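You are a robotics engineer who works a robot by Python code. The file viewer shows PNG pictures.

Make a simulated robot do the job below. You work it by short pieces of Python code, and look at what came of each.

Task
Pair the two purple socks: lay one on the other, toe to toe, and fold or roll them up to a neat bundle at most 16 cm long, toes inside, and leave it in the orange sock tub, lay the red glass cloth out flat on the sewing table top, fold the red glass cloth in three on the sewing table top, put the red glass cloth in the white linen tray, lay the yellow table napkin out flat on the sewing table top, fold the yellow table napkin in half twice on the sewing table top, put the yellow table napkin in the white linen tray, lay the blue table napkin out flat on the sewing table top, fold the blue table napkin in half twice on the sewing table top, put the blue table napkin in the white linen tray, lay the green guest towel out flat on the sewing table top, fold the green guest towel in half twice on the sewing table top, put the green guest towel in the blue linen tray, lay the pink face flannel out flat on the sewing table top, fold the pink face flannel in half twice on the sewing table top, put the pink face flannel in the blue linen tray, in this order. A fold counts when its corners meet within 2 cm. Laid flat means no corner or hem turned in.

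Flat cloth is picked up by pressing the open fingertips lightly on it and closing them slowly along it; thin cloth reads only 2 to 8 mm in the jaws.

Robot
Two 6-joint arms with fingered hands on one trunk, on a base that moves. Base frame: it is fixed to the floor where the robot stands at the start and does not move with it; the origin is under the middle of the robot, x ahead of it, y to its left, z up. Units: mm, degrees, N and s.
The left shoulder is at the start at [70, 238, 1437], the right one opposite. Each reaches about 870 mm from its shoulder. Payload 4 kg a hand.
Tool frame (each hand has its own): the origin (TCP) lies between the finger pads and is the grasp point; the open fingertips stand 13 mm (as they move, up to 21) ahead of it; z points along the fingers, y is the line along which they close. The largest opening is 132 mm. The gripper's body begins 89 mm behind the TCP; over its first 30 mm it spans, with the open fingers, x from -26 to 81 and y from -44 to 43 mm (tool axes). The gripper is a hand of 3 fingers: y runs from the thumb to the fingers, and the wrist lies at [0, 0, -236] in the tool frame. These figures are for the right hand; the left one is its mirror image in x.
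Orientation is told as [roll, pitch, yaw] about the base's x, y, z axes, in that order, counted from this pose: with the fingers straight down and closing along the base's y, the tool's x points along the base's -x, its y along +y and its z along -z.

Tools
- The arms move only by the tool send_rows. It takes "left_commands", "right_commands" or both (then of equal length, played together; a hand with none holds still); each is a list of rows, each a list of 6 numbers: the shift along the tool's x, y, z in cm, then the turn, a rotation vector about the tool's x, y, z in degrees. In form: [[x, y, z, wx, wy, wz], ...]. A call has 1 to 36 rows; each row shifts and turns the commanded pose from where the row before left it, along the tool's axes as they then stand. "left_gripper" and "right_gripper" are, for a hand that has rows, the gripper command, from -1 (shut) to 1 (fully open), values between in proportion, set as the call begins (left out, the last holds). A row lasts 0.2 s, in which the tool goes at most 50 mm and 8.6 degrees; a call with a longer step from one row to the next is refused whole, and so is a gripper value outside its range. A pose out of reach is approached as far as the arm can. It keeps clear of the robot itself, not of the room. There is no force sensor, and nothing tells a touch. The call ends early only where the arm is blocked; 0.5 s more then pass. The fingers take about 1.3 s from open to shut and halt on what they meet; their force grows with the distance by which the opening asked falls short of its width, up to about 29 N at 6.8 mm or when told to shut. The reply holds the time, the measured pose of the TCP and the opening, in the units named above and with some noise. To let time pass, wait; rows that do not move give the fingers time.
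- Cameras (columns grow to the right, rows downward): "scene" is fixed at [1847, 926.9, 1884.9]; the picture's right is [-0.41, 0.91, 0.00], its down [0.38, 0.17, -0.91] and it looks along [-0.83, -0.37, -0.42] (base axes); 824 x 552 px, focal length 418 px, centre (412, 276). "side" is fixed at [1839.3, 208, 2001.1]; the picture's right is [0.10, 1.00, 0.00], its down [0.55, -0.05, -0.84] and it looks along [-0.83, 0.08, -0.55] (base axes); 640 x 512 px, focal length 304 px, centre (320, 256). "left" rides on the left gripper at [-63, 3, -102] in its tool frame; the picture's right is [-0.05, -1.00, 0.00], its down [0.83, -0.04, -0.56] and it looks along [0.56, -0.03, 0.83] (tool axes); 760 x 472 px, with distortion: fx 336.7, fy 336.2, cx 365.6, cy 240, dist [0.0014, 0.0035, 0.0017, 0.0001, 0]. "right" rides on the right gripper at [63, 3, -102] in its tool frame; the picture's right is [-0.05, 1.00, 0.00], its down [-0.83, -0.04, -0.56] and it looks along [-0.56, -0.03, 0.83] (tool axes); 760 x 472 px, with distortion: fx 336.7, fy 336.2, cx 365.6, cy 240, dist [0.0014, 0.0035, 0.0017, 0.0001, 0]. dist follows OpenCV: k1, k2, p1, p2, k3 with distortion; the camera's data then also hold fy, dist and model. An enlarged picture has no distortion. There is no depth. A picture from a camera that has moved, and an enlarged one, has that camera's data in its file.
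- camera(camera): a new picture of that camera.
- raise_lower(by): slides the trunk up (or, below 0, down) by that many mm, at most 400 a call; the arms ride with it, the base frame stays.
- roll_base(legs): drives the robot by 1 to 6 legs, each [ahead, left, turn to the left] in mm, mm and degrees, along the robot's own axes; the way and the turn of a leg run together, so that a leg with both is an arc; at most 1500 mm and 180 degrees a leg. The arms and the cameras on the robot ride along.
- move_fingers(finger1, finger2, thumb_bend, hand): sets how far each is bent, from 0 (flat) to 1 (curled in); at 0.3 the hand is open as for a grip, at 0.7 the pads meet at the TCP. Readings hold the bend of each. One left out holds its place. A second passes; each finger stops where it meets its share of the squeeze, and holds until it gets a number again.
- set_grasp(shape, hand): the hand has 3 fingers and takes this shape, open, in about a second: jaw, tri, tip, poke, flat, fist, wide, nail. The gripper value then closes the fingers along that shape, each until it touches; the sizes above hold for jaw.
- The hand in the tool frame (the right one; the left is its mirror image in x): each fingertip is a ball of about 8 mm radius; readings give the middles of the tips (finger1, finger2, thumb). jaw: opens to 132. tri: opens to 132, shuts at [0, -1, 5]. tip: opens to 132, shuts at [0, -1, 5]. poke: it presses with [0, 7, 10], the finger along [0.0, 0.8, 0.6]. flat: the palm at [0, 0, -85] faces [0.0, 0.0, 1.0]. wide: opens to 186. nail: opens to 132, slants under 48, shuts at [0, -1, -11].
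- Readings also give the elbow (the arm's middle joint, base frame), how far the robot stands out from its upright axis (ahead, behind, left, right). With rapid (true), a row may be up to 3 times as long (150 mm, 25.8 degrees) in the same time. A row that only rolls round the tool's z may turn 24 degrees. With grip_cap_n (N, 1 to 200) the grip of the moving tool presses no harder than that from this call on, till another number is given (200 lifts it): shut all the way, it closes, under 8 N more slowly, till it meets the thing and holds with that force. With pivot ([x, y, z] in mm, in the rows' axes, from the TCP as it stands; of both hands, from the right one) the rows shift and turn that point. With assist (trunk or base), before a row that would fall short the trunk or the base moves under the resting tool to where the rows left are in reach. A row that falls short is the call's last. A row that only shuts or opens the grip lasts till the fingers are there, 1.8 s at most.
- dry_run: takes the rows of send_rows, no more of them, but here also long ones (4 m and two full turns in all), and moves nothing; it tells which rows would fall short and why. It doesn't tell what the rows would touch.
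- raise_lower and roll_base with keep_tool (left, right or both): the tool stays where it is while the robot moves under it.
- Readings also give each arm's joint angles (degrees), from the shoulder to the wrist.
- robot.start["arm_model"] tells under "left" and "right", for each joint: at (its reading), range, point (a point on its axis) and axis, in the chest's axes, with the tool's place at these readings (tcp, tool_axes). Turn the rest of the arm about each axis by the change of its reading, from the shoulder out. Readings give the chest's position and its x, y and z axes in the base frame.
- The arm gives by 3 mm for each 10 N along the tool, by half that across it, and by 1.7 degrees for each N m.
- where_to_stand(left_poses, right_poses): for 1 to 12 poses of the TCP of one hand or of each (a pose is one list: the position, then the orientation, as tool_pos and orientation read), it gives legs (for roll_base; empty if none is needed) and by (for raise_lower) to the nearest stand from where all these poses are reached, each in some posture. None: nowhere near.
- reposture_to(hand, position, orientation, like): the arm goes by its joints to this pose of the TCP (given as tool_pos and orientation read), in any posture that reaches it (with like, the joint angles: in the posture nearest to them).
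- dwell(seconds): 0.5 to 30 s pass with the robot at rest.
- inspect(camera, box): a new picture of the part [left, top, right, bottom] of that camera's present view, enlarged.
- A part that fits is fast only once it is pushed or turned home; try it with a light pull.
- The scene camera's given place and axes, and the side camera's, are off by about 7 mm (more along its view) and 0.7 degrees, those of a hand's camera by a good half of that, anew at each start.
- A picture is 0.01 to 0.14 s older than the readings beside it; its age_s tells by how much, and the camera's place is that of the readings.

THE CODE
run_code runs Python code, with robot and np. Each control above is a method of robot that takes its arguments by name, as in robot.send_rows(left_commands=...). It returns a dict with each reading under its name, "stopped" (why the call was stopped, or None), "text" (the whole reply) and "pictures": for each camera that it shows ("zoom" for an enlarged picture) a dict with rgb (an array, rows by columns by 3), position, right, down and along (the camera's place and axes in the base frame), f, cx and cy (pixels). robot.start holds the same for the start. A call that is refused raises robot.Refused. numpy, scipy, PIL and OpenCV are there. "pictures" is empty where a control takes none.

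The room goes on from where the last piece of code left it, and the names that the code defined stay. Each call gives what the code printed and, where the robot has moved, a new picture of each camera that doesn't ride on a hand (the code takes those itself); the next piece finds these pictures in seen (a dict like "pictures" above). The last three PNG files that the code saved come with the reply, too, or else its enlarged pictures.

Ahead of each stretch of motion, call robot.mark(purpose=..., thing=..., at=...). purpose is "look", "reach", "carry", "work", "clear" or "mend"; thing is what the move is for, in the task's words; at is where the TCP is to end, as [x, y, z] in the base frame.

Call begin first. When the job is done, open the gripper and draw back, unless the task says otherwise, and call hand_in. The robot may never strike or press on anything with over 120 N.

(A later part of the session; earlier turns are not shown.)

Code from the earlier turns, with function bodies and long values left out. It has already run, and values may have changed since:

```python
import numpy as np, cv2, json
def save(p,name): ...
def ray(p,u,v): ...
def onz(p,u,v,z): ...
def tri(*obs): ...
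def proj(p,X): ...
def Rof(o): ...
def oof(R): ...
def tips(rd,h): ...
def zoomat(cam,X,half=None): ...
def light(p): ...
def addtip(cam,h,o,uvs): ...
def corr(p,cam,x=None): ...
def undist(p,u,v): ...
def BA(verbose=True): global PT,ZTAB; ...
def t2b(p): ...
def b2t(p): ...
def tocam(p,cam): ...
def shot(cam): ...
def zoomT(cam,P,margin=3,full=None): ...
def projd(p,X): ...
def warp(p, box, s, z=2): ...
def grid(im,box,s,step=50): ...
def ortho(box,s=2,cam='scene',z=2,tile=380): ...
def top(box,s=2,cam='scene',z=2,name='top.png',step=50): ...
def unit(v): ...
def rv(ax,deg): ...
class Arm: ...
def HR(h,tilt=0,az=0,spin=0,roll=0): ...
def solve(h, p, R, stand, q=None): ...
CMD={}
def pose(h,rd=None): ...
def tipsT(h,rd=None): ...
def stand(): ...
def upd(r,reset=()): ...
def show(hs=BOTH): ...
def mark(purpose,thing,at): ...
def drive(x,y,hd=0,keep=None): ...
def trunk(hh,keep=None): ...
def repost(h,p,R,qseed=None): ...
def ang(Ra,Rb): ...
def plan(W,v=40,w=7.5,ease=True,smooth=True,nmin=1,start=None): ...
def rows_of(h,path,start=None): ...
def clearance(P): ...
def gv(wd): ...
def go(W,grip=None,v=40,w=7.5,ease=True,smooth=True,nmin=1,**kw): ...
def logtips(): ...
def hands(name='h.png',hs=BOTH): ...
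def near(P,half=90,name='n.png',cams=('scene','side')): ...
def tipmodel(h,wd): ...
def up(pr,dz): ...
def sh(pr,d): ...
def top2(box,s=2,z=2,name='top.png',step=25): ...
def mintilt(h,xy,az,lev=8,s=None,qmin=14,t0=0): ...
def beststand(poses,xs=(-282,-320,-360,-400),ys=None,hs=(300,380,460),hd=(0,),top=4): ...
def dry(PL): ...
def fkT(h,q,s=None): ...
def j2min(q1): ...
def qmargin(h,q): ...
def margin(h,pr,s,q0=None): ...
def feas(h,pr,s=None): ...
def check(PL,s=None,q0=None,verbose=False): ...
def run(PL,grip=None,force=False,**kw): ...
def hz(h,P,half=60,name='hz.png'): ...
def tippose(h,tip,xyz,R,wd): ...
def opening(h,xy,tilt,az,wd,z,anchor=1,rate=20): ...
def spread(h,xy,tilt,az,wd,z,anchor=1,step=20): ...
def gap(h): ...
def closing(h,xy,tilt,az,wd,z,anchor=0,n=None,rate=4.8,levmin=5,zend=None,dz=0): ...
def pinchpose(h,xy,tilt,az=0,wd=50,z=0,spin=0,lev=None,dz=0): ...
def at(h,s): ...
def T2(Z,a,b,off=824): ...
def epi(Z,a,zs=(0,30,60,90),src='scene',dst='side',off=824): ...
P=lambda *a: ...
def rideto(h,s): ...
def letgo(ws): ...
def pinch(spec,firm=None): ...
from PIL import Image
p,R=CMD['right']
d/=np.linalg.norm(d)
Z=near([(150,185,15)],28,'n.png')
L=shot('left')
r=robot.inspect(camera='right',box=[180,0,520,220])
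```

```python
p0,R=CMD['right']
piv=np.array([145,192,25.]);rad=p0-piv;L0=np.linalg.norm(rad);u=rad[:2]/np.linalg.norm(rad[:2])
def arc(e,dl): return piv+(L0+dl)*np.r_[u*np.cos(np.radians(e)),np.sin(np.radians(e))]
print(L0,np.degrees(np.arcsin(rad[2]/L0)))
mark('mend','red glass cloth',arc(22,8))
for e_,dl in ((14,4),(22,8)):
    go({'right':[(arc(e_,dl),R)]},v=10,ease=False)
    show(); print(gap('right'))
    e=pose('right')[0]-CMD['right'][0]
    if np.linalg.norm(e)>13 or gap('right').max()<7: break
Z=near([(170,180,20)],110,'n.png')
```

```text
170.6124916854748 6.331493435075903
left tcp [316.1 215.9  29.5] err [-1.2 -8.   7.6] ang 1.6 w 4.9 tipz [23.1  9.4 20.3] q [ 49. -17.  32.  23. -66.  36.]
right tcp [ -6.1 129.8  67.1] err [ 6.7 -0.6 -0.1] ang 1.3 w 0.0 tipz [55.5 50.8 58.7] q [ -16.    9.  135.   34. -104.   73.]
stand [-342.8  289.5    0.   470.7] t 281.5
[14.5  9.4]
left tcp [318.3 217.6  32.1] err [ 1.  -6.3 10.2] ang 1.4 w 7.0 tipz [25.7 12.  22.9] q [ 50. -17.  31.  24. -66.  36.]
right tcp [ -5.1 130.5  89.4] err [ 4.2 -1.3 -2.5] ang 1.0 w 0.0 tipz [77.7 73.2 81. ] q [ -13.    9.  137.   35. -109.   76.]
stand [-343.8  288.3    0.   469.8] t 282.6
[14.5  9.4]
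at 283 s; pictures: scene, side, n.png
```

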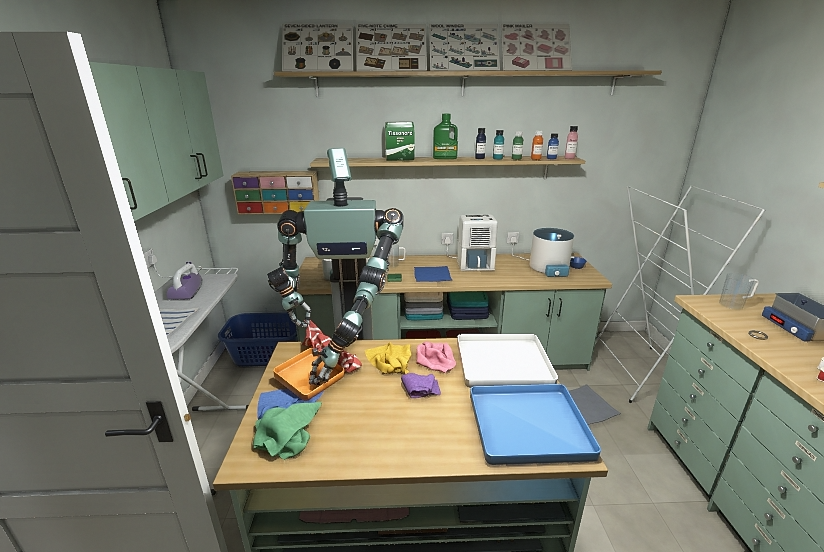

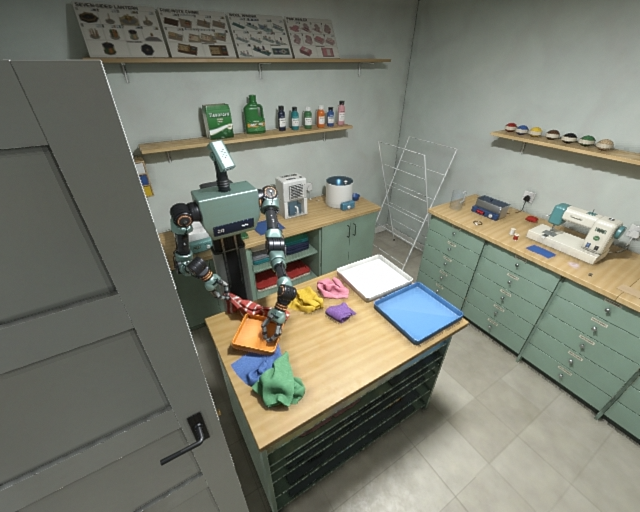

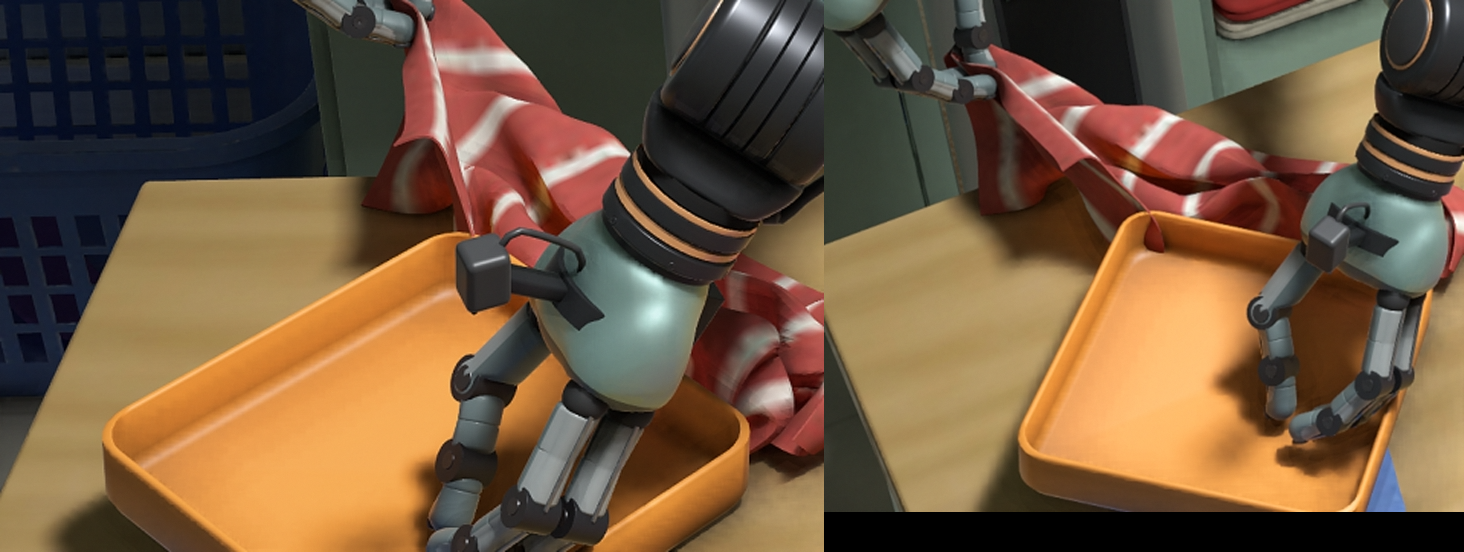

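```python
pR=(np.array([45,150,125.]),HR('right',24,36,0,-16))
print(feas('right',pR,stand())[:3])
pl,Rl=CMD['left']
pL=(np.array([215,440,170.]),HR('left',25,25,0,0))
print(feas('left',pL,stand())[:3])
mark('mend','red glass cloth',pR[0])
go({'right':[(np.array([22,139,85.]),R)]},v=14,ease=False)
go({'right':[(np.array([30,143,100.]),R),(np.array([36,146,112.]),R),pR],'left':[(pl+[-8,-4,25],Rl),(pl+[-20,30,100],Rl),pL]},v=[15,35,45])
show()
top2((0,450,50,480),1.5,10,'t2.png',50)
Z=near([(170,260,20)],120,'n.png')
hands(name='h.png')
```

```text
(1.3, 0, 215)
(0.0, 1, 175)
right rows 11 ikerr 18.8 clear 211 maxdq 3 min|q5| 114 margins [ 60.  10.  12. 133.   0.  97.] q [  -1.    2.  132.   31. -115.   75.]
left rows 11 ikerr 0.0 clear 162 maxdq 11 min|q5| 64 margins [ 89.  -4.  15. 137.   5. 105.] q [  23.  -10.  110.    0. -110.   67.]
Traceback (most recent call last):
  File "code118", line 8, in <module>
    go({'right':[(np.array([30,143,100.]),R),(np.array([36,146,112.]),R),pR],'left':[(pl+[-8,-4,25],Rl),(pl+[-20,30,100],Rl),pL]},v=[15,35,45])
    ~~^^^^^^^^^^^^^^^^^^^^^^^^^^^^^^^^^^^^^^^^^^^^^^^^^^^^^^^^^^^^^^^^^^^^^^^^^^^^^^^^^^^^^^^^^^^^^^^^^^^^^^^^^^^^^^^^^^^^^^^^^^^^^^^^^^^^^^^^^
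  File "code15", line 71, in go
    def go(W,grip=None,v=40,w=7.5,ease=True,smooth=True,nmin=1,**kw): return run(plan(W,v,w,ease,smooth,nmin),grip,**kw)
                                                                             ~~~^^^^^^^^^^^^^^^^^^^^^^^^^^^^^^^^^^^^^^^^
  File "code33", line 30, in run
    assert ok,'path fails my check'
           ^^
AssertionError: path fails my check
at 284 s; pictures: scene, side
```

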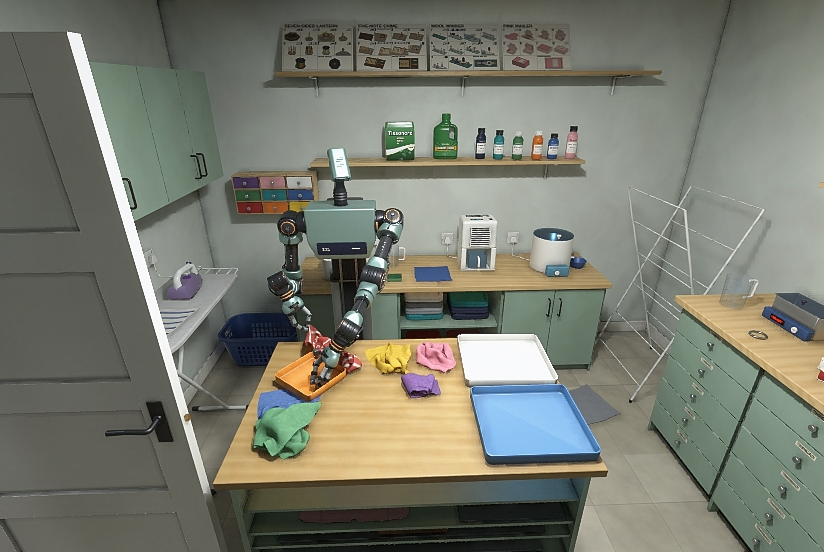

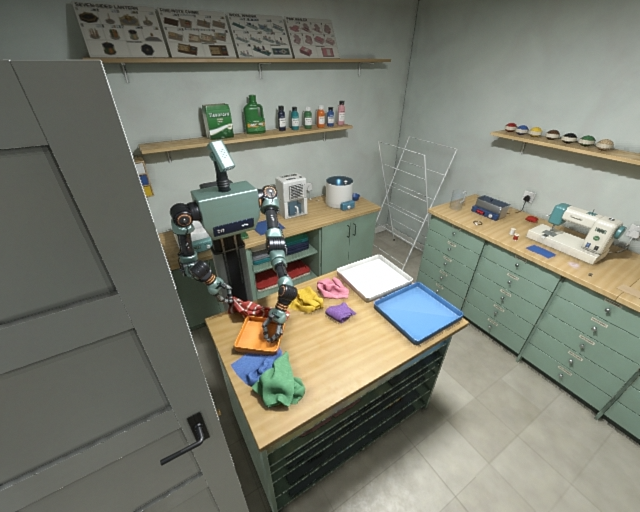

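```python
pL=(np.array([235,430,140.]),HR('left',32,35,0,0))
print(feas('left',pL,stand())[:3])
mark('reach','red glass cloth',pL[0])
go({'left':[(pl+[-6,-4,25],Rl),(pl+[-15,30,95],Rl),pL]},v=[15,35,45],grip={'left':50})
show()
top2((0,450,50,480),1.5,10,'t2.png',50)
Z=near([(170,260,20)],120,'n.png')
hands(name='h.png')
```

```text
(0.0, 5, 172)
left rows 10 ikerr 0.0 clear 162 maxdq 13 min|q5| 64 margins [ 86.  -1.  15. 137.  16. 111.] q [ 20.  -5. 106.  13. -99.  61.]
Traceback (most recent call last):
  File "code119", line 4, in <module>
    go({'left':[(pl+[-6,-4,25],Rl),(pl+[-15,30,95],Rl),pL]},v=[15,35,45],grip={'left':50})
    ~~^^^^^^^^^^^^^^^^^^^^^^^^^^^^^^^^^^^^^^^^^^^^^^^^^^^^^^^^^^^^^^^^^^^^^^^^^^^^^^^^^^^^
  File "code15", line 71, in go
    def go(W,grip=None,v=40,w=7.5,ease=True,smooth=True,nmin=1,**kw): return run(plan(W,v,w,ease,smooth,nmin),grip,**kw)
                                                                             ~~~^^^^^^^^^^^^^^^^^^^^^^^^^^^^^^^^^^^^^^^^
  File "code33", line 30, in run
    assert ok,'path fails my check'
           ^^
AssertionError: path fails my check
at 284 s; pictures: none, as the robot has not moved
```

```python
Rm=HR('left',38,62,0,-8)
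W={'left':[(pl+[-3,-2,25],Rl),(pl+[0,12,60],Rm),(pl+[-10,80,100],HR('left',36,56,0,-5)),pL]}
PL=plan(W,[15,30,45,45]);print(check(PL)[0])
```

```text
True
at 284 s; pictures: none, as the robot has not moved
```

```python
run(PL)
show()
top2((0,450,50,480),1.5,10,'t2.png',50)
Z=near([(170,260,20)],120,'n.png')
hands(name='h.png')
```

```text
left tcp [231.7 431.  139.5] err [-3.3  1.  -0.5] ang 0.3 w 4.9 tipz [134.  119.9 128.3] q [  19.   -6.  108.   12. -100.   60.]
right tcp [ 23.8 138.3  85. ] err [ 1.8 -0.7  0. ] ang 0.3 w 0.0 tipz [75.2 68.3 75.4] q [  -8.    5.  132.   32. -112.   73.]
stand [-340.7  289.3    0.   468.9] t 288.3
at 288 s; pictures: scene, side, t2.png, n.png, h.png
```

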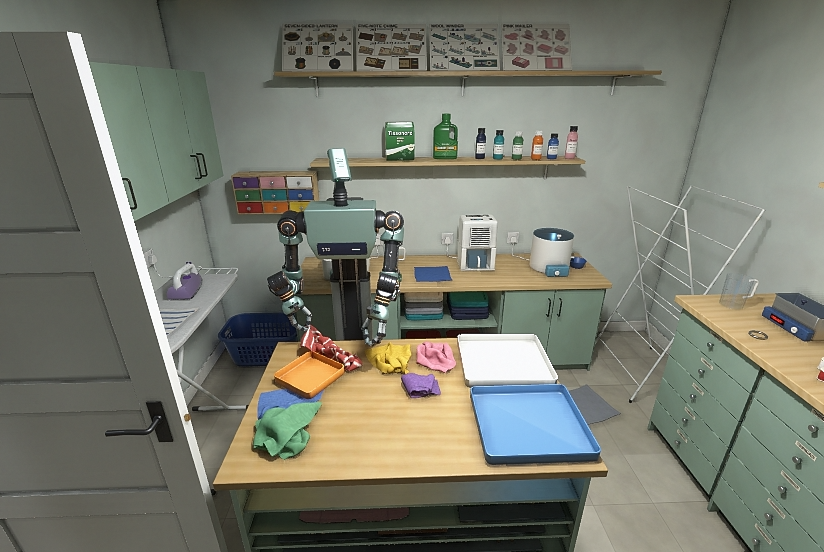

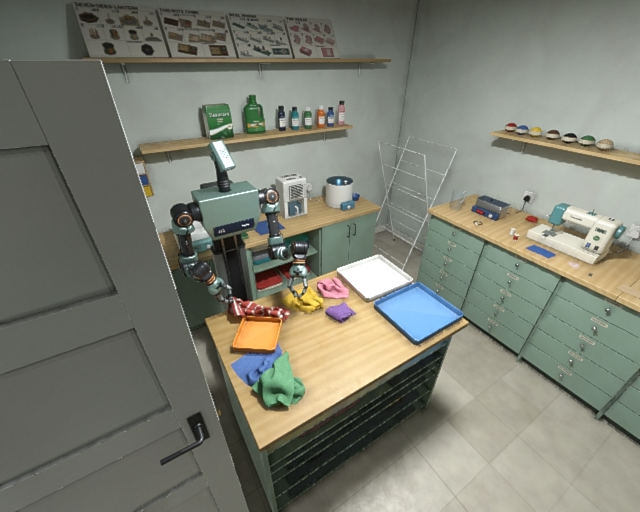

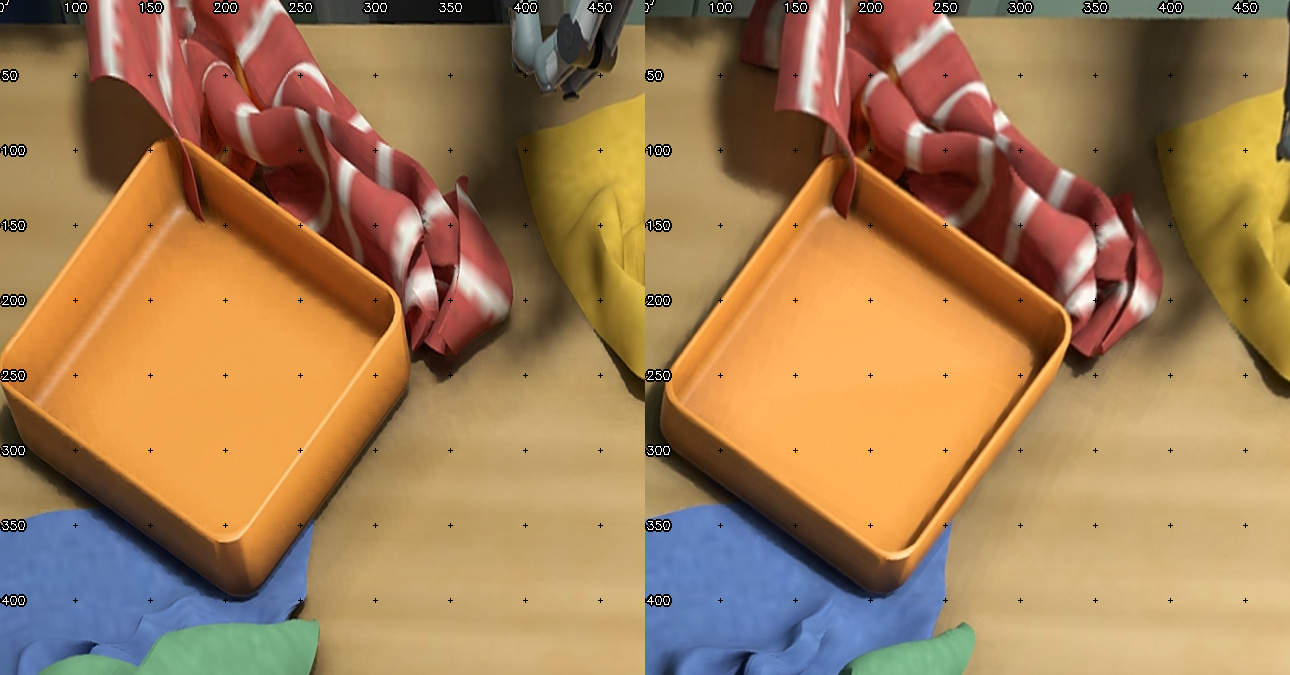

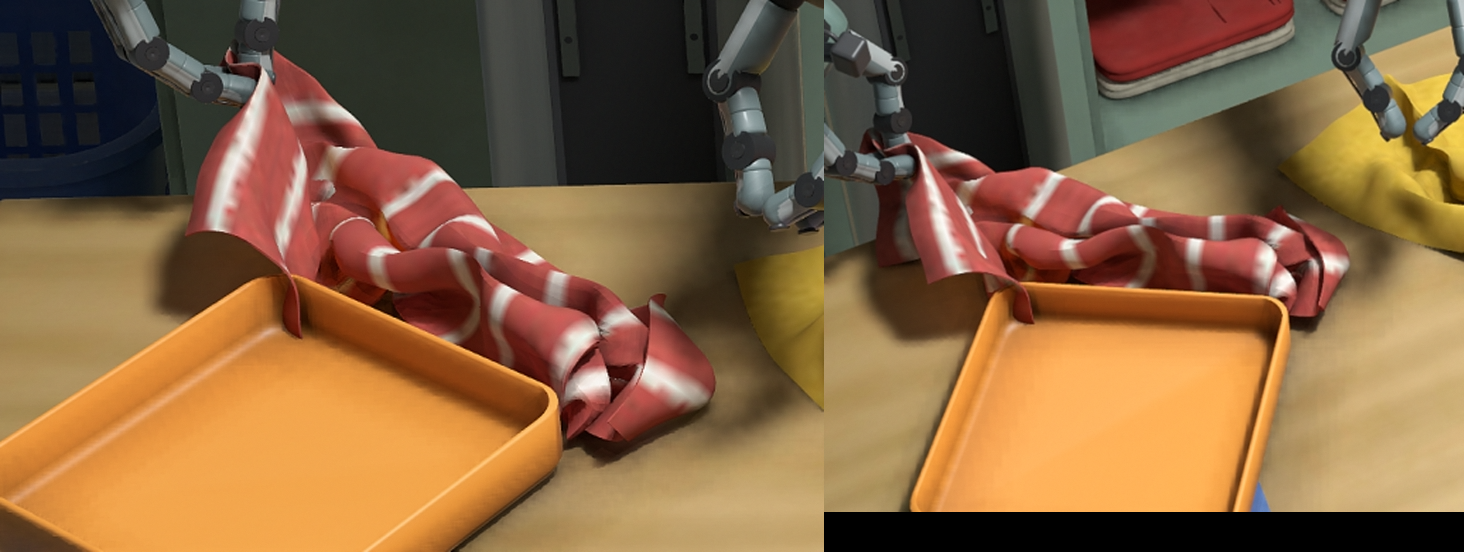

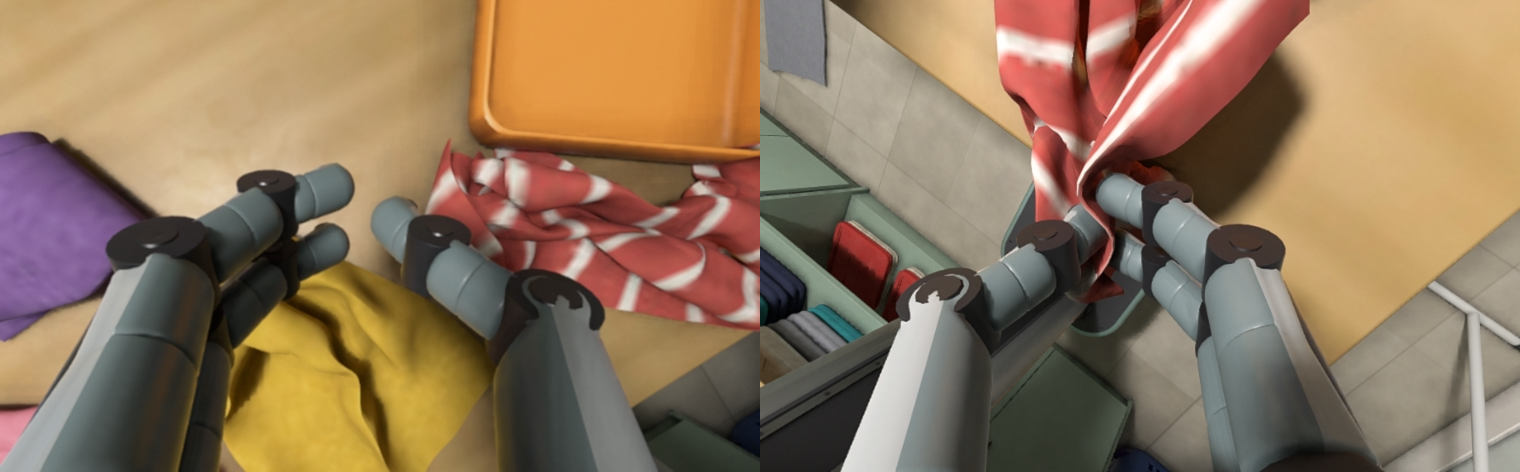

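```python
r=robot.inspect(camera='left',box=[420,110,760,340])
ZL=r['pictures']['zoom']
Image.fromarray(ZL['rgb']).save('z1.png')
Z=near([(140,240,15)],60,'n.png')
Z2=near([(190,330,15)],50,'n2.png')
```

```text
at 288 s; pictures: z1.png, n.png, n2.png
```

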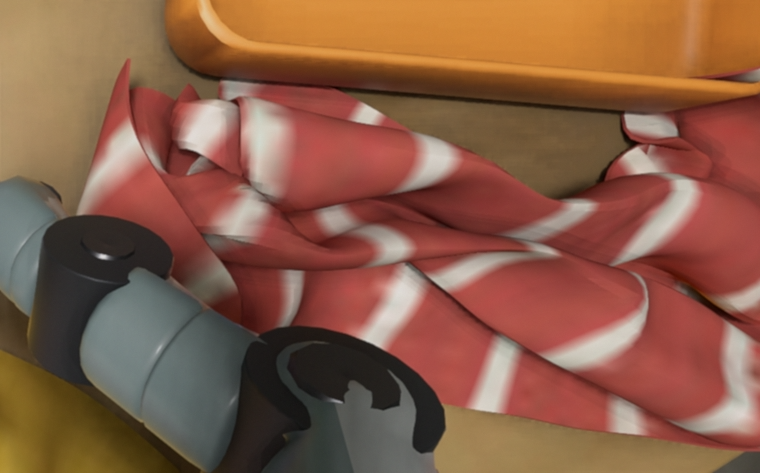

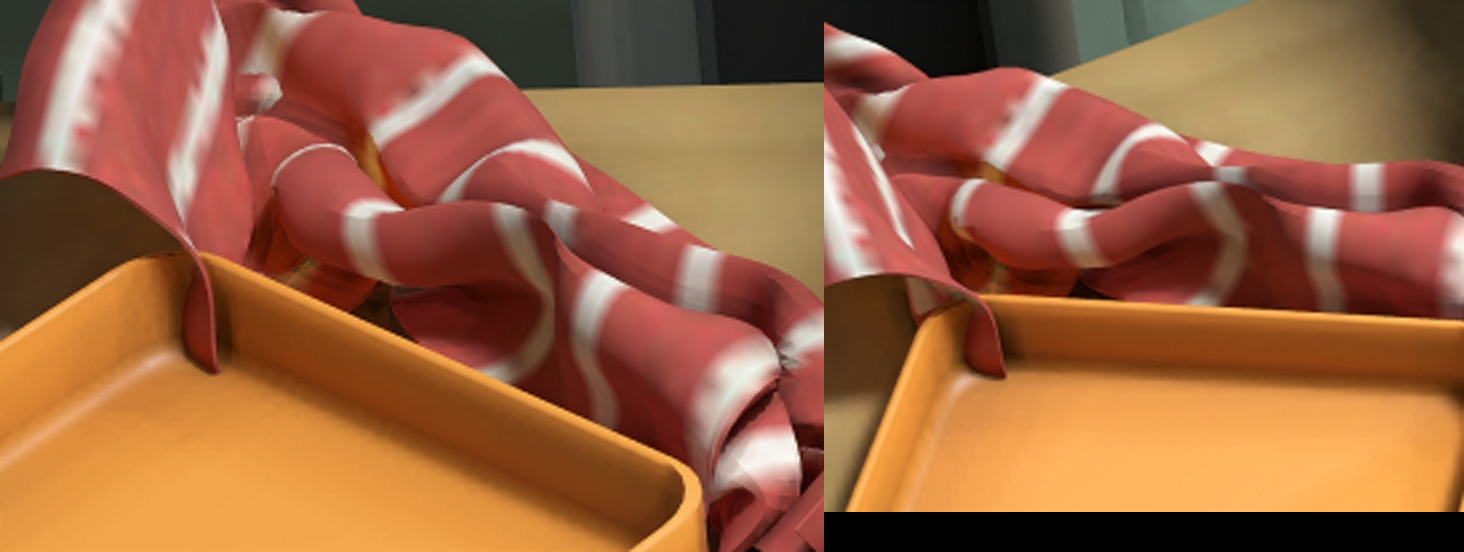

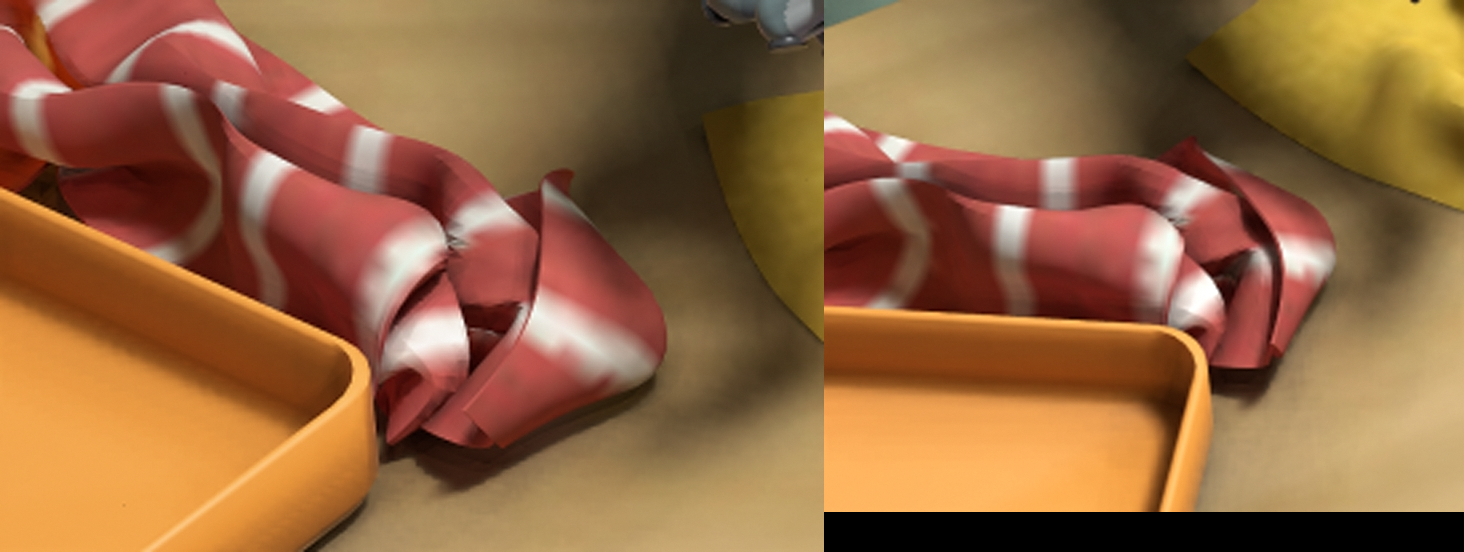

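```python
for a,b in (((465,410),(1272,348)),((555,172),(1194,138)),((665,335),(1335,248)),((590,340),(1305,255)),((400,270),(1160,240))):
    print(T2(Z2,a,b))
def tubfit(show_=True):
    """rim corners of the tub from the two fixed cameras (ortho at rim height)"""
    out=[]
    for cam in ('scene','side'):
        im=top((-20,470,-30,420),1.5,cam,38)
        out.append(im)
    return out
top2((60,450,0,430),1.6,38,'t2.png',50)
```

```text
(array([249.1, 346.6,  29.4]), [1.0, 1.0])
(array([160.6, 362.5,  39.6]), [0.5, 0.5])
(array([204.6, 391.3,  16.1]), [2.7, 2.7])
(array([215.6, 375. ,  26.3]), [0.1, 0.1])
(array([206.1, 328.8,  44.9]), [2.7, 2.7])
at 288 s; pictures: t2.png
```

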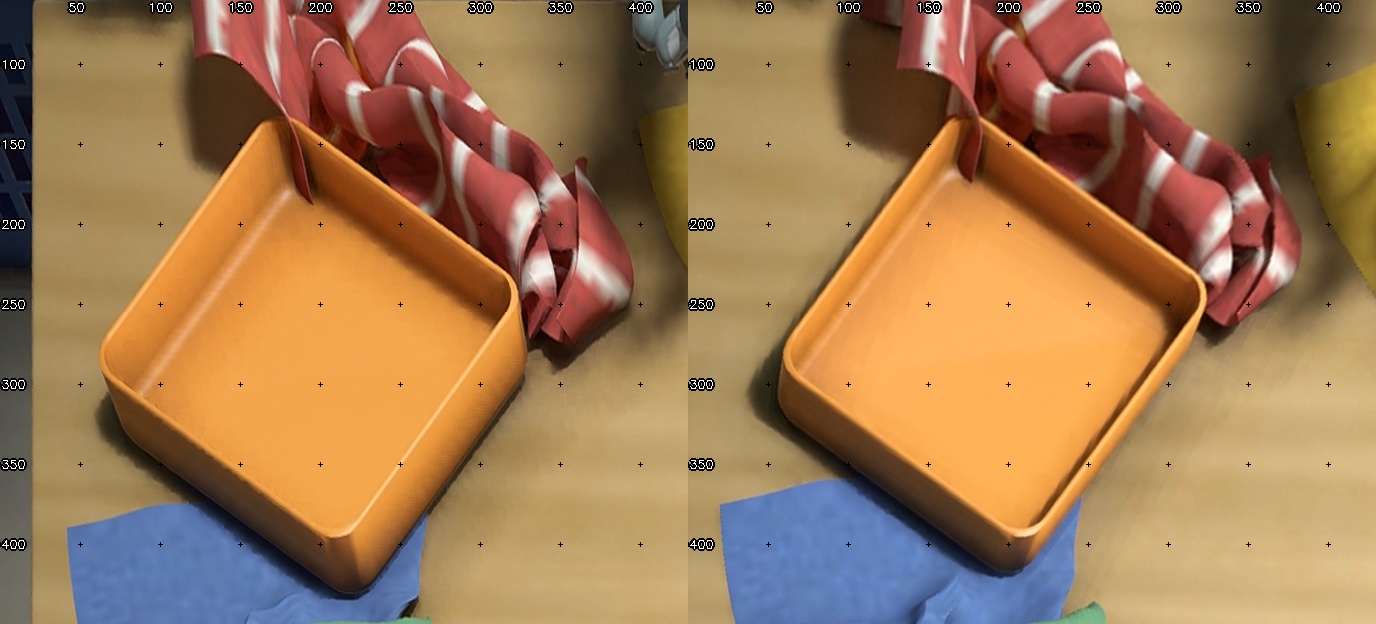

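```python
sL=dict(xy=(212,374),tilt=22,az=8,wd=46,z=5,anchor=0,dz=-3,zend=4)
aL=at('left',sL)
pRel=(np.array([52,150,32.]),HR('right',20,36,0,-10))
wallC=np.array([283,60.])+75*np.array([0.603,0.798])
gT=(np.r_[wallC,25.],HR('right',20,53))
for h,pr in (('left',aL),('left',up(aL,50)),('right',pRel),('right',gT),('right',up(gT,60)),('right',(P(100,36,26),HR('right',20,0))),('left',(P(90,560,40),HR('left',22,8))),('left',(P(130,260,400),HR('left',70,60))),('left',(P(160,330,400),HR('left',70,50)))):
    print(h,pr[0],feas(h,pr))
```

```text
left [210.3 374.6  18. ] (32.7, -14, 156, [10, -23, 93, -25, -81, 80])
left [210.3 374.6  68. ] (61.3, -14, 176, [13, -23, 99, -28, -89, 77])
right [ 52. 150.  32.] (0.0, 3, 180, [-8, -7, 122, 14, -103, 59])
right [328.2 119.8  25. ] (0.0, 16, 192, [42, 0, 53, 16, -82, 37])
right [328.2 119.8  85. ] (0.0, 16, 203, [43, -1, 61, 15, -92, 40])
right [100.  36.  26.] (0.0, 14, 175, [-7, 5, 120, 4, -94, 92])
left [ 90. 560.  40.] (0.0, 20, 191, [-10, 16, 124, 17, -91, 92])
left [130. 260. 400.] (81.9, -12, 193, [23, -23, 135, 25, -114, 51])
left [160. 330. 400.] (0.0, -2, 175, [24, -13, 136, 36, -103, 68])
at 288 s; pictures: none, as the robot has not moved
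```

```python
for azl in (8,25,40):
    sL=dict(xy=(212,374),tilt=24,az=azl,wd=46,z=5,anchor=0,dz=-3,zend=4)
    aL=at('left',sL)
    for y in (160,190,220,250):
        s=(-342,y,0,470)
        print(azl,y,[feas(h,pr,s)[:2] for h,pr in (('left',aL),('left',up(aL,50)),('right',gT),('right',up(gT,60)),('right',(P(100,36,26),HR('right',20,0))),('left',(P(90,560,40),HR('left',22,8))),('left',(P(150,260,380),HR('left',70,55))))])
```

```text
8 160 [(0.0, 6), (0.0, 5), (0.0, 4), (0.0, 3), (83.0, -14), (0.0, 29), (0.0, 10)]
8 190 [(0.0, 0), (0.0, -1), (0.0, 6), (0.0, 6), (16.8, -14), (0.0, 26), (0.0, 9)]
8 220 [(0.0, -6), (0.0, -7), (0.0, 9), (0.0, 9), (0.0, -7), (0.0, 24), (0.0, 4)]
8 250 [(0.0, -11), (0.0, -13), (0.0, 12), (0.0, 12), (0.0, 2), (0.0, 22), (0.0, -11)]
25 160 [(0.0, 11), (0.0, 11), (0.0, 4), (0.0, 3), (83.0, -14), (0.0, 29), (0.0, 10)]
25 190 [(0.0, 6), (0.0, 5), (0.0, 6), (0.0, 6), (16.8, -14), (0.0, 26), (0.0, 9)]
25 220 [(0.0, 0), (0.0, -1), (0.0, 9), (0.0, 9), (0.0, -7), (0.0, 24), (0.0, 4)]
25 250 [(0.0, -5), (0.0, -7), (0.0, 12), (0.0, 12), (0.0, 2), (0.0, 22), (0.0, -11)]
40 160 [(0.0, 15), (0.0, 16), (0.0, 4), (0.0, 3), (83.0, -14), (0.0, 29), (0.0, 10)]
40 190 [(0.0, 10), (0.0, 10), (0.0, 6), (0.0, 6), (16.8, -14), (0.0, 26), (0.0, 9)]
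40 220 [(0.0, 4), (0.0, 4), (0.0, 9), (0.0, 9), (0.0, -7), (0.0, 24), (0.0, 4)]
40 250 [(0.0, -1), (0.0, -2), (0.0, 12), (0.0, 12), (0.0, 2), (0.0, 22), (0.0, -11)]
at 288 s; pictures: none, as the robot has not moved
```

```python
for tl,azl in ((26,55),(28,65),(30,75),(32,60)):
    sL=dict(xy=(214,376),tilt=tl,az=azl,wd=46,z=5,anchor=0,dz=-3,zend=4)
    aL=at('left',sL)
    print(tl,azl,[feas('left',pr)[:2] for pr in (aL,up(aL,50),closing('left',**sL)[-1])])
for y in (260,290,320):
  for z in (330,400,460):
    print(y,z,[feas('left',(P(x,y,z),HR('left',tl,az)))[:2] for x,tl,az in ((150,75,70),(200,75,65),(200,85,70),(250,75,60))])
```

```text
26 55 [(0.0, -2), (0.0, -3), (0.0, -8)]
28 65 [(0.0, 1), (0.0, 1), (0.0, -3)]
30 75 [(0.0, 4), (0.0, 4), (0.0, 1)]
32 60 [(0.0, 1), (0.0, 1), (0.0, -3)]
260 330 [(0.0, -8), (0.0, -6), (0.0, -1), (0.0, -4)]
260 400 [(0.0, -6), (0.0, -4), (0.0, 0), (0.0, -3)]
260 460 [(0.0, -3), (0.0, -1), (0.0, 2), (0.0, 0)]
290 330 [(0.0, 2), (0.0, 2), (0.0, 6), (0.0, 3)]
290 400 [(0.0, 4), (0.0, 4), (0.0, 8), (0.0, 4)]
290 460 [(0.0, 7), (0.0, 7), (0.0, 10), (0.0, 7)]
320 330 [(0.0, 12), (0.0, 11), (0.0, 14), (0.0, 10)]
320 400 [(0.0, 15), (0.0, 13), (0.0, 16), (0.0, 12)]
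320 460 [(0.0, 18), (0.0, 16), (0.0, 18), (0.0, 15)]
at 288 s; pictures: none, as the robot has not moved
```

```python
sL=dict(xy=(215,374),tilt=27,az=76,wd=50,z=5,anchor=0,dz=-2,zend=4)
aL=at('left',sL)
print([feas('left',pr)[:2] for pr in (aL,up(aL,50),closing('left',**sL)[-1])])
mark('mend','red glass cloth',aL[0])
pr0=CMD['right']
mid=((pr0[0]+pRel[0])/2,pr0[1])
go({'left':[up(aL,55),aL],'right':[mid,pRel]},grip={'left':50},v=[40,22])
show()
Z=near([(205,350,15)],80,'n.png')
hands(name='h.png')
```

```text
[(0.0, 3), (0.0, 3), (0.0, -1)]
left tcp [215.3 375.8  19.5] err [ 0.6 -0.3  0.7] ang 0.2 w 48.9 tipz [15.1  4.3  5.1] q [ 20.  -8.  85.  18. -93.  18.]
right tcp [ 52.3 149.   31.6] err [ 0.3 -1.  -0.4] ang 0.5 w 0.0 tipz [21.9 14.9 20.9] q [  -9.   -6.  123.   15. -103.   59.]
stand [-340.7  289.5    0.   468.9] t 290.7
at 291 s; pictures: scene, side, n.png, h.png
```

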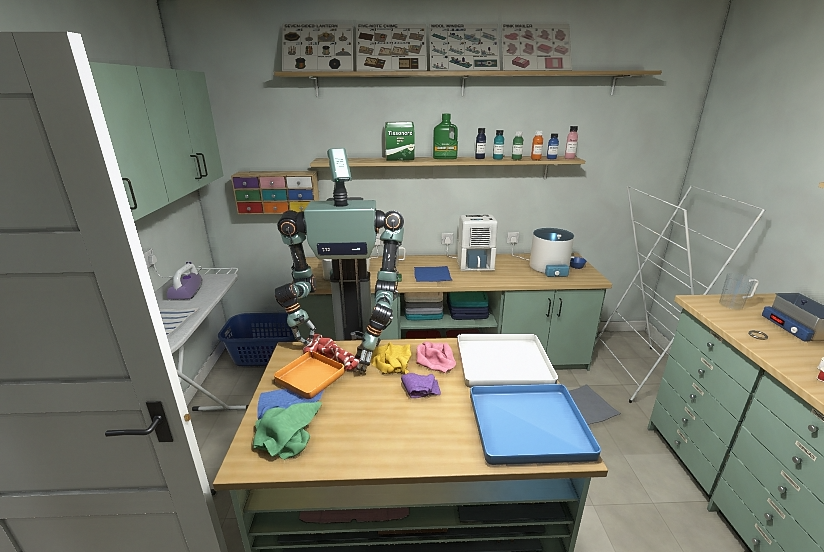

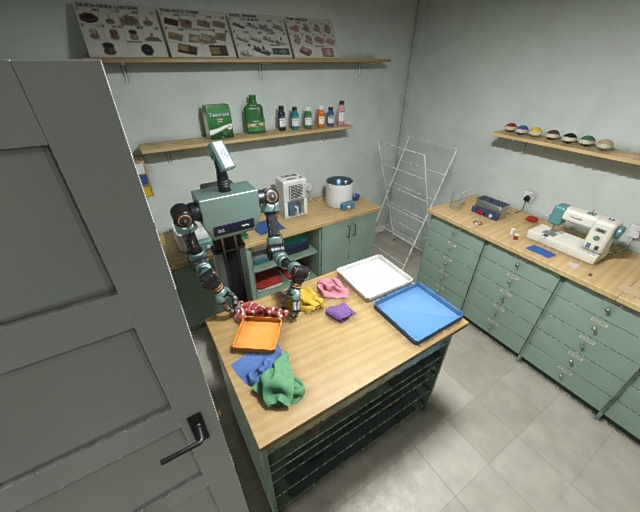

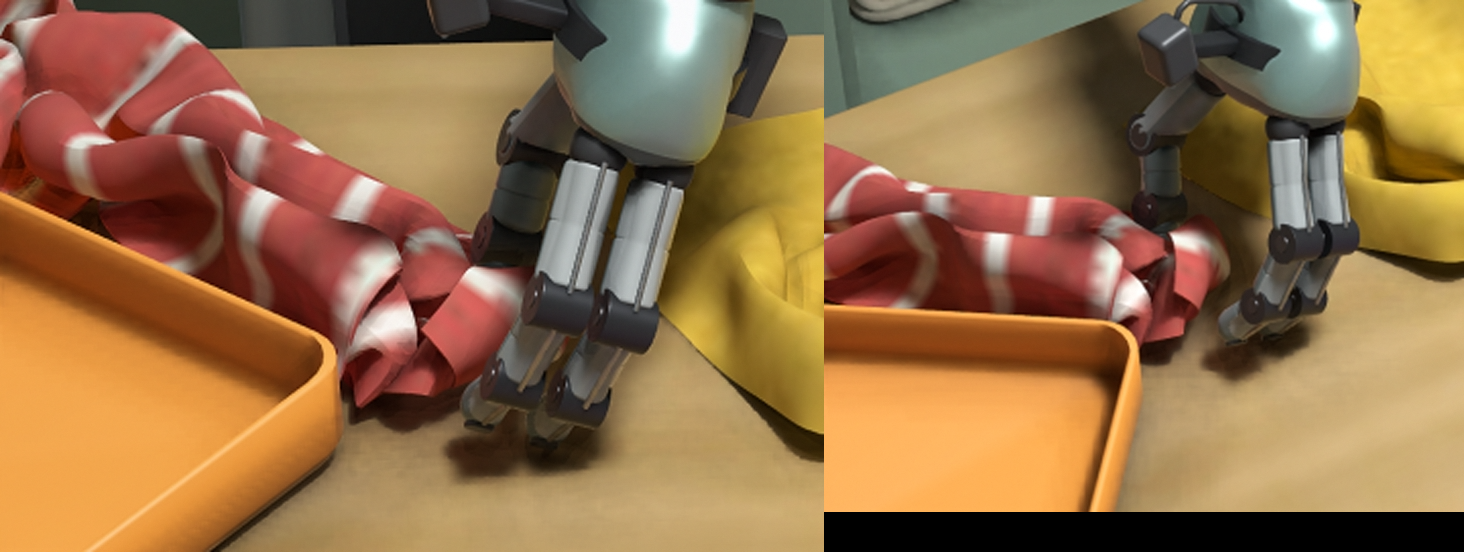

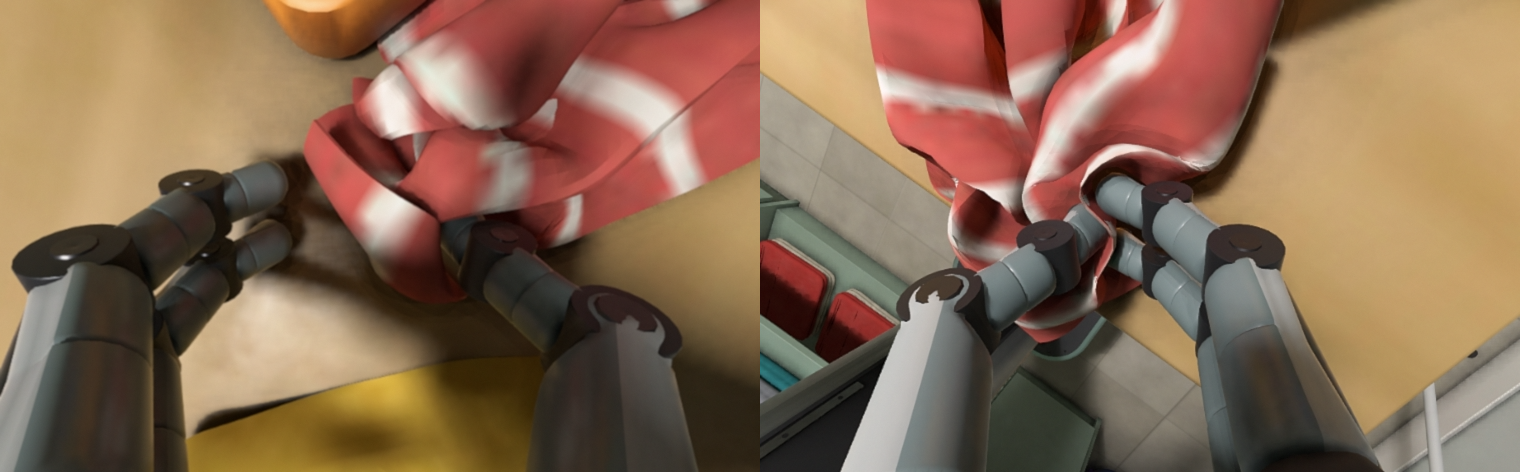

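```python
sL['anchor']=-0.3
pinch({'left':sL})
letgo({'right':44})
mark('mend','orange sock tub',gT[0])
pr0=CMD['right']
W={'right':[up(pr0,45),(P(170,110,115),HR('right',24,44,0,-6)),up(gT,55)]}
go(W,v=[25,45,45])
show()
top2((0,450,0,430),1.5,38,'t2.png',50)
hands(name='h.png')
```

```text
gaps {'left': array([20.3, 21.8])}
opened {'right': 44.9}
left tcp [220.4 376.7  21.7] err [-0.8 -1.1  3.3] ang 0.9 w 0.8 tipz [16.7  8.2  6.2] q [ 14. -10.  92.  13. -86.  13.]
right tcp [328.9 119.1  78.9] err [ 0.7 -0.8 -1.1] ang 0.2 w 45.2 tipz [69.5 62.3 66.9] q [ 43.  -0.  62.  16. -92.  39.]
stand [-341.   290.5    0.   469.8] t 297.9
at 298 s; pictures: scene, side, t2.png, h.png
```

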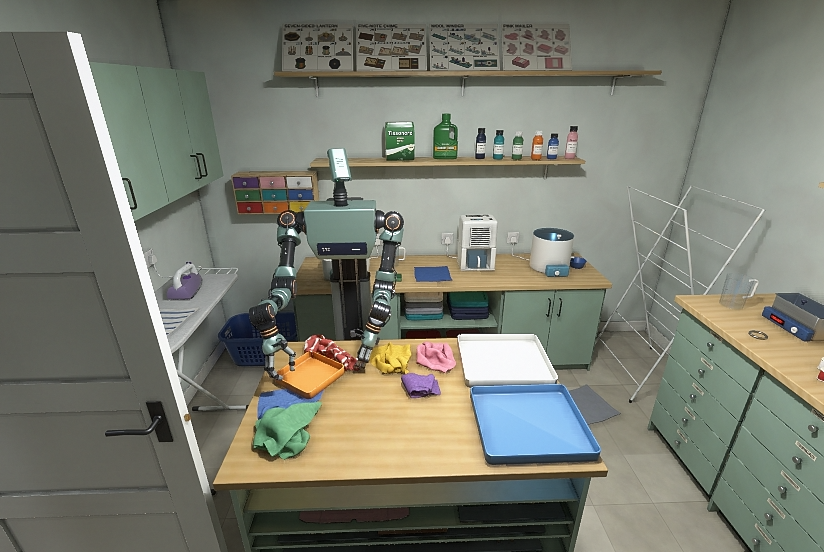

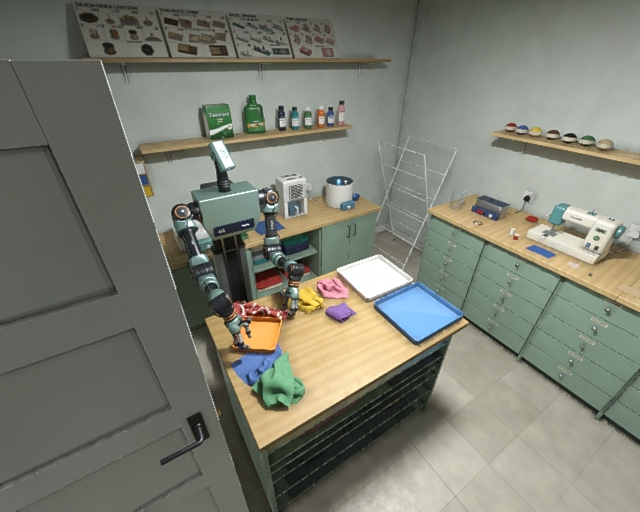

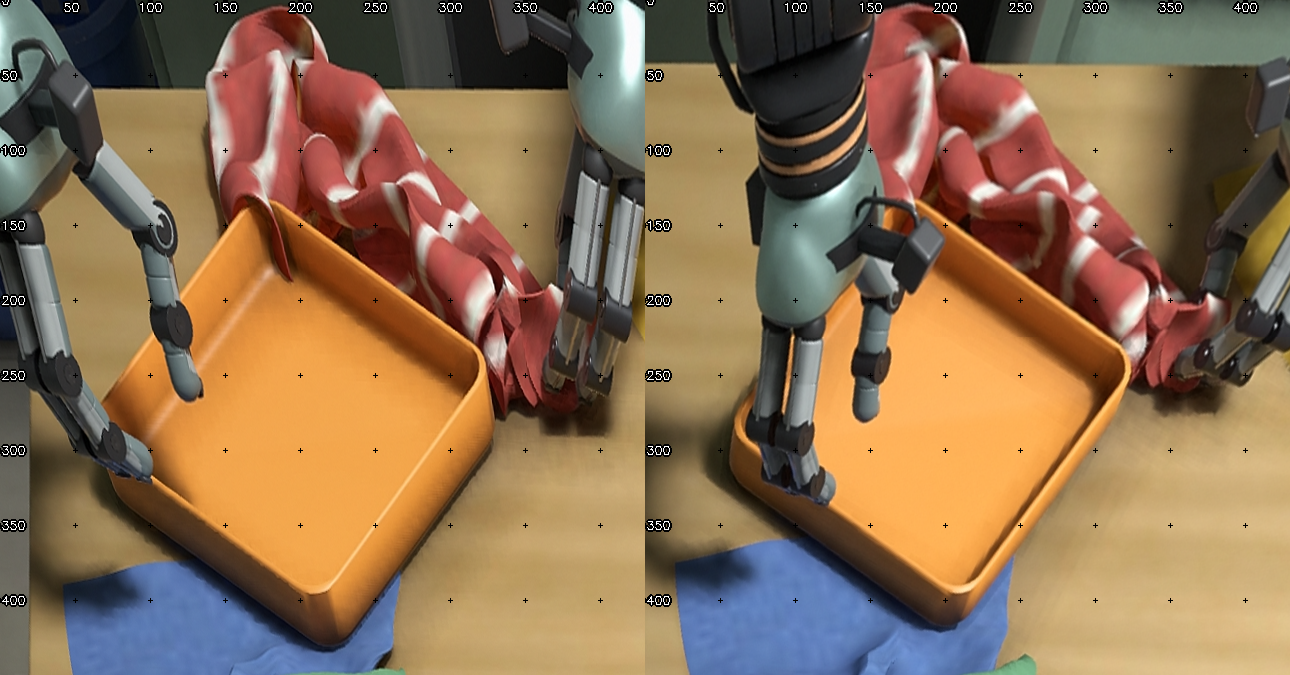

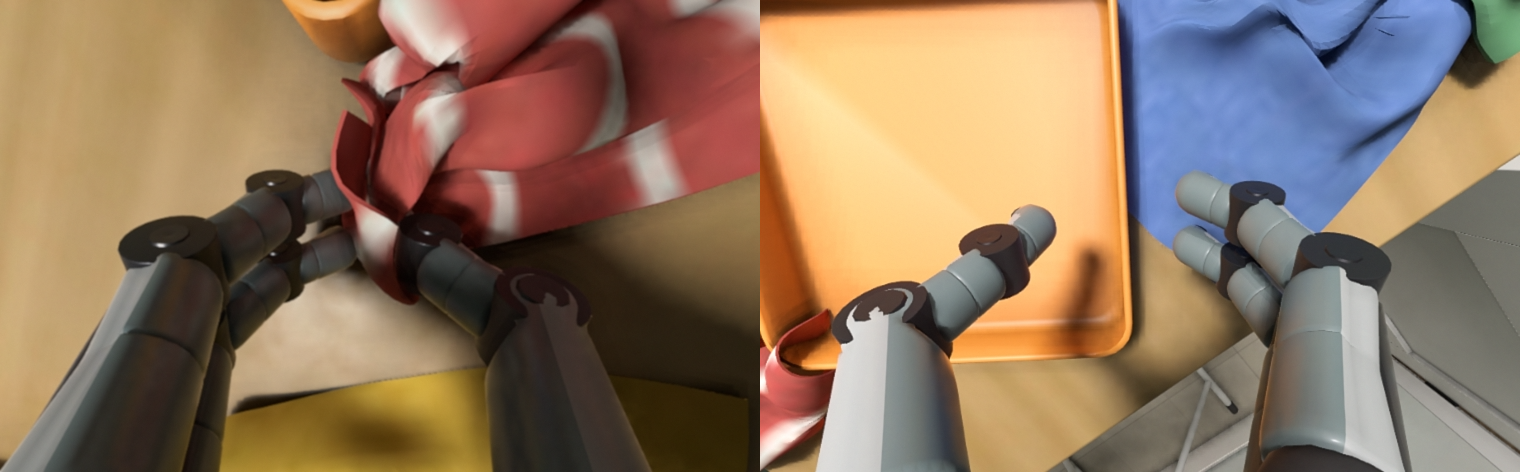

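```python
go({'right':[gT]},v=25)
run({'right':[gT]*2},grip={'right':0},grip_cap_n=20)
show(('right',));print(gap('right'))
pl0=CMD['left']
e1=(P(95,490,70),HR('left',30,62))
mark('mend','red glass cloth',e1[0])
go({'left':[up(pl0,25),(P(175,430,70),HR('left',29,70)),e1]},v=[20,30,30])
show()
Z=near([(140,280,20)],170,'n.png')
hands(name='h.png')
```

```text
right tcp [328.5 117.9  24.2] err [ 0.3 -1.9 -0.8] ang 0.1 w 2.6 tipz [15.3  8.3 13.2] q [ 41.  -0.  54.  16. -83.  37.]
stand [-341.   290.3    0.   469.8] t 301.8
[14.1 14.7]
Traceback (most recent call last):
  File "code129", line 7, in <module>
    go({'left':[up(pl0,25),(P(175,430,70),HR('left',29,70)),e1]},v=[20,30,30])
    ~~^^^^^^^^^^^^^^^^^^^^^^^^^^^^^^^^^^^^^^^^^^^^^^^^^^^^^^^^^^^^^^^^^^^^^^^^
  File "code15", line 71, in go
    def go(W,grip=None,v=40,w=7.5,ease=True,smooth=True,nmin=1,**kw): return run(plan(W,v,w,ease,smooth,nmin),grip,**kw)
                                                                             ~~~^^^^^^^^^^^^^^^^^^^^^^^^^^^^^^^^^^^^^^^^
  File "code33", line 34, in run
    assert 'fall short' not in t,t[:700]
           ^^^^^^^^^^^^^^^^^^^^^
AssertionError: left hand would fall short: row 2 (row 2: the arm would meet the robot's body; short by 15.0 mm and 1.0 degrees; another posture of the arm reaches the last pose; with assist the robot looks for a place from which the rows are in reach)
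left fingertips at the last pose, as now bent (base frame): [[527.0, 212.0, 923.0], [510.0, 225.0, 913.0], [508.0, 204.0, 917.0]]
at 302 s; pictures: scene, side
```

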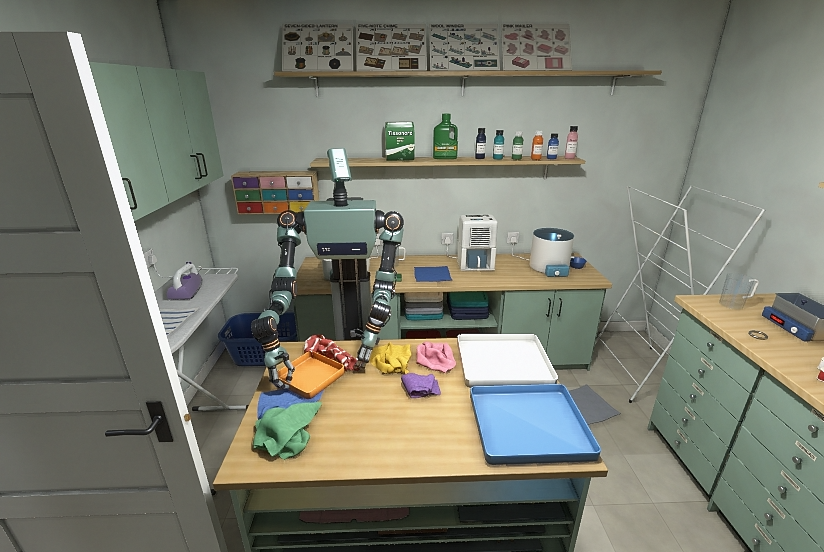

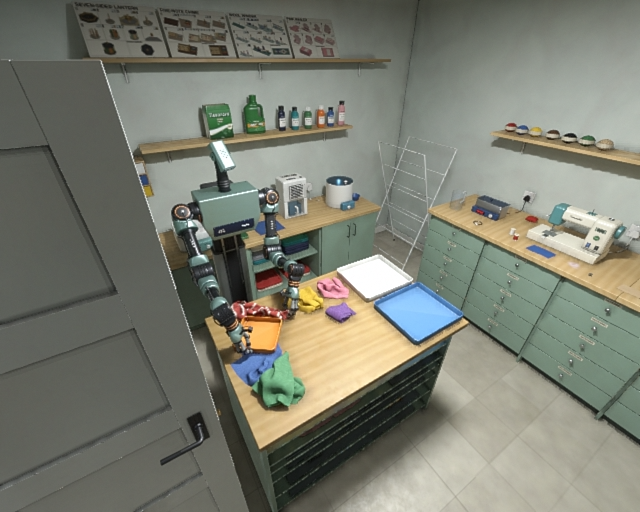

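```python
def tryp(W,**kw):
    PL=plan(W,**kw);ok,_=check(PL);t=dry({h:PL[h][:36] for h in PL})
    good=ok and 'fall short' not in t
    if not good: print(t[:260])
    return good,PL
W={'left':[(pl0[0]+[0,16,14],HR('left',30,76,0,4)),(P(185,445,68),HR('left',32,70)),(P(100,500,70),HR('left',32,62))]}
g,PL=tryp(W,v=[20,30,30]);print(g)
if g:
    run(PL);show()
    Z=near([(140,280,20)],170,'n.png')
    hands(name='h.png')
```

```text
True
left tcp [100.2 500.2  72. ] err [0.2 0.2 2. ] ang 1.1 w 0.0 tipz [66.1 54.1 59.2] q [ -2.  24. 118.  51. -92.  45.]
right tcp [329.3 118.7  24.4] err [ 1.1 -1.2 -0.6] ang 0.1 w 2.6 tipz [15.5  8.6 13.4] q [ 41.  -0.  54.  16. -83.  37.]
stand [-339.7  290.4    0.   469. ] t 304.2
at 304 s; pictures: scene, side, n.png, h.png
```

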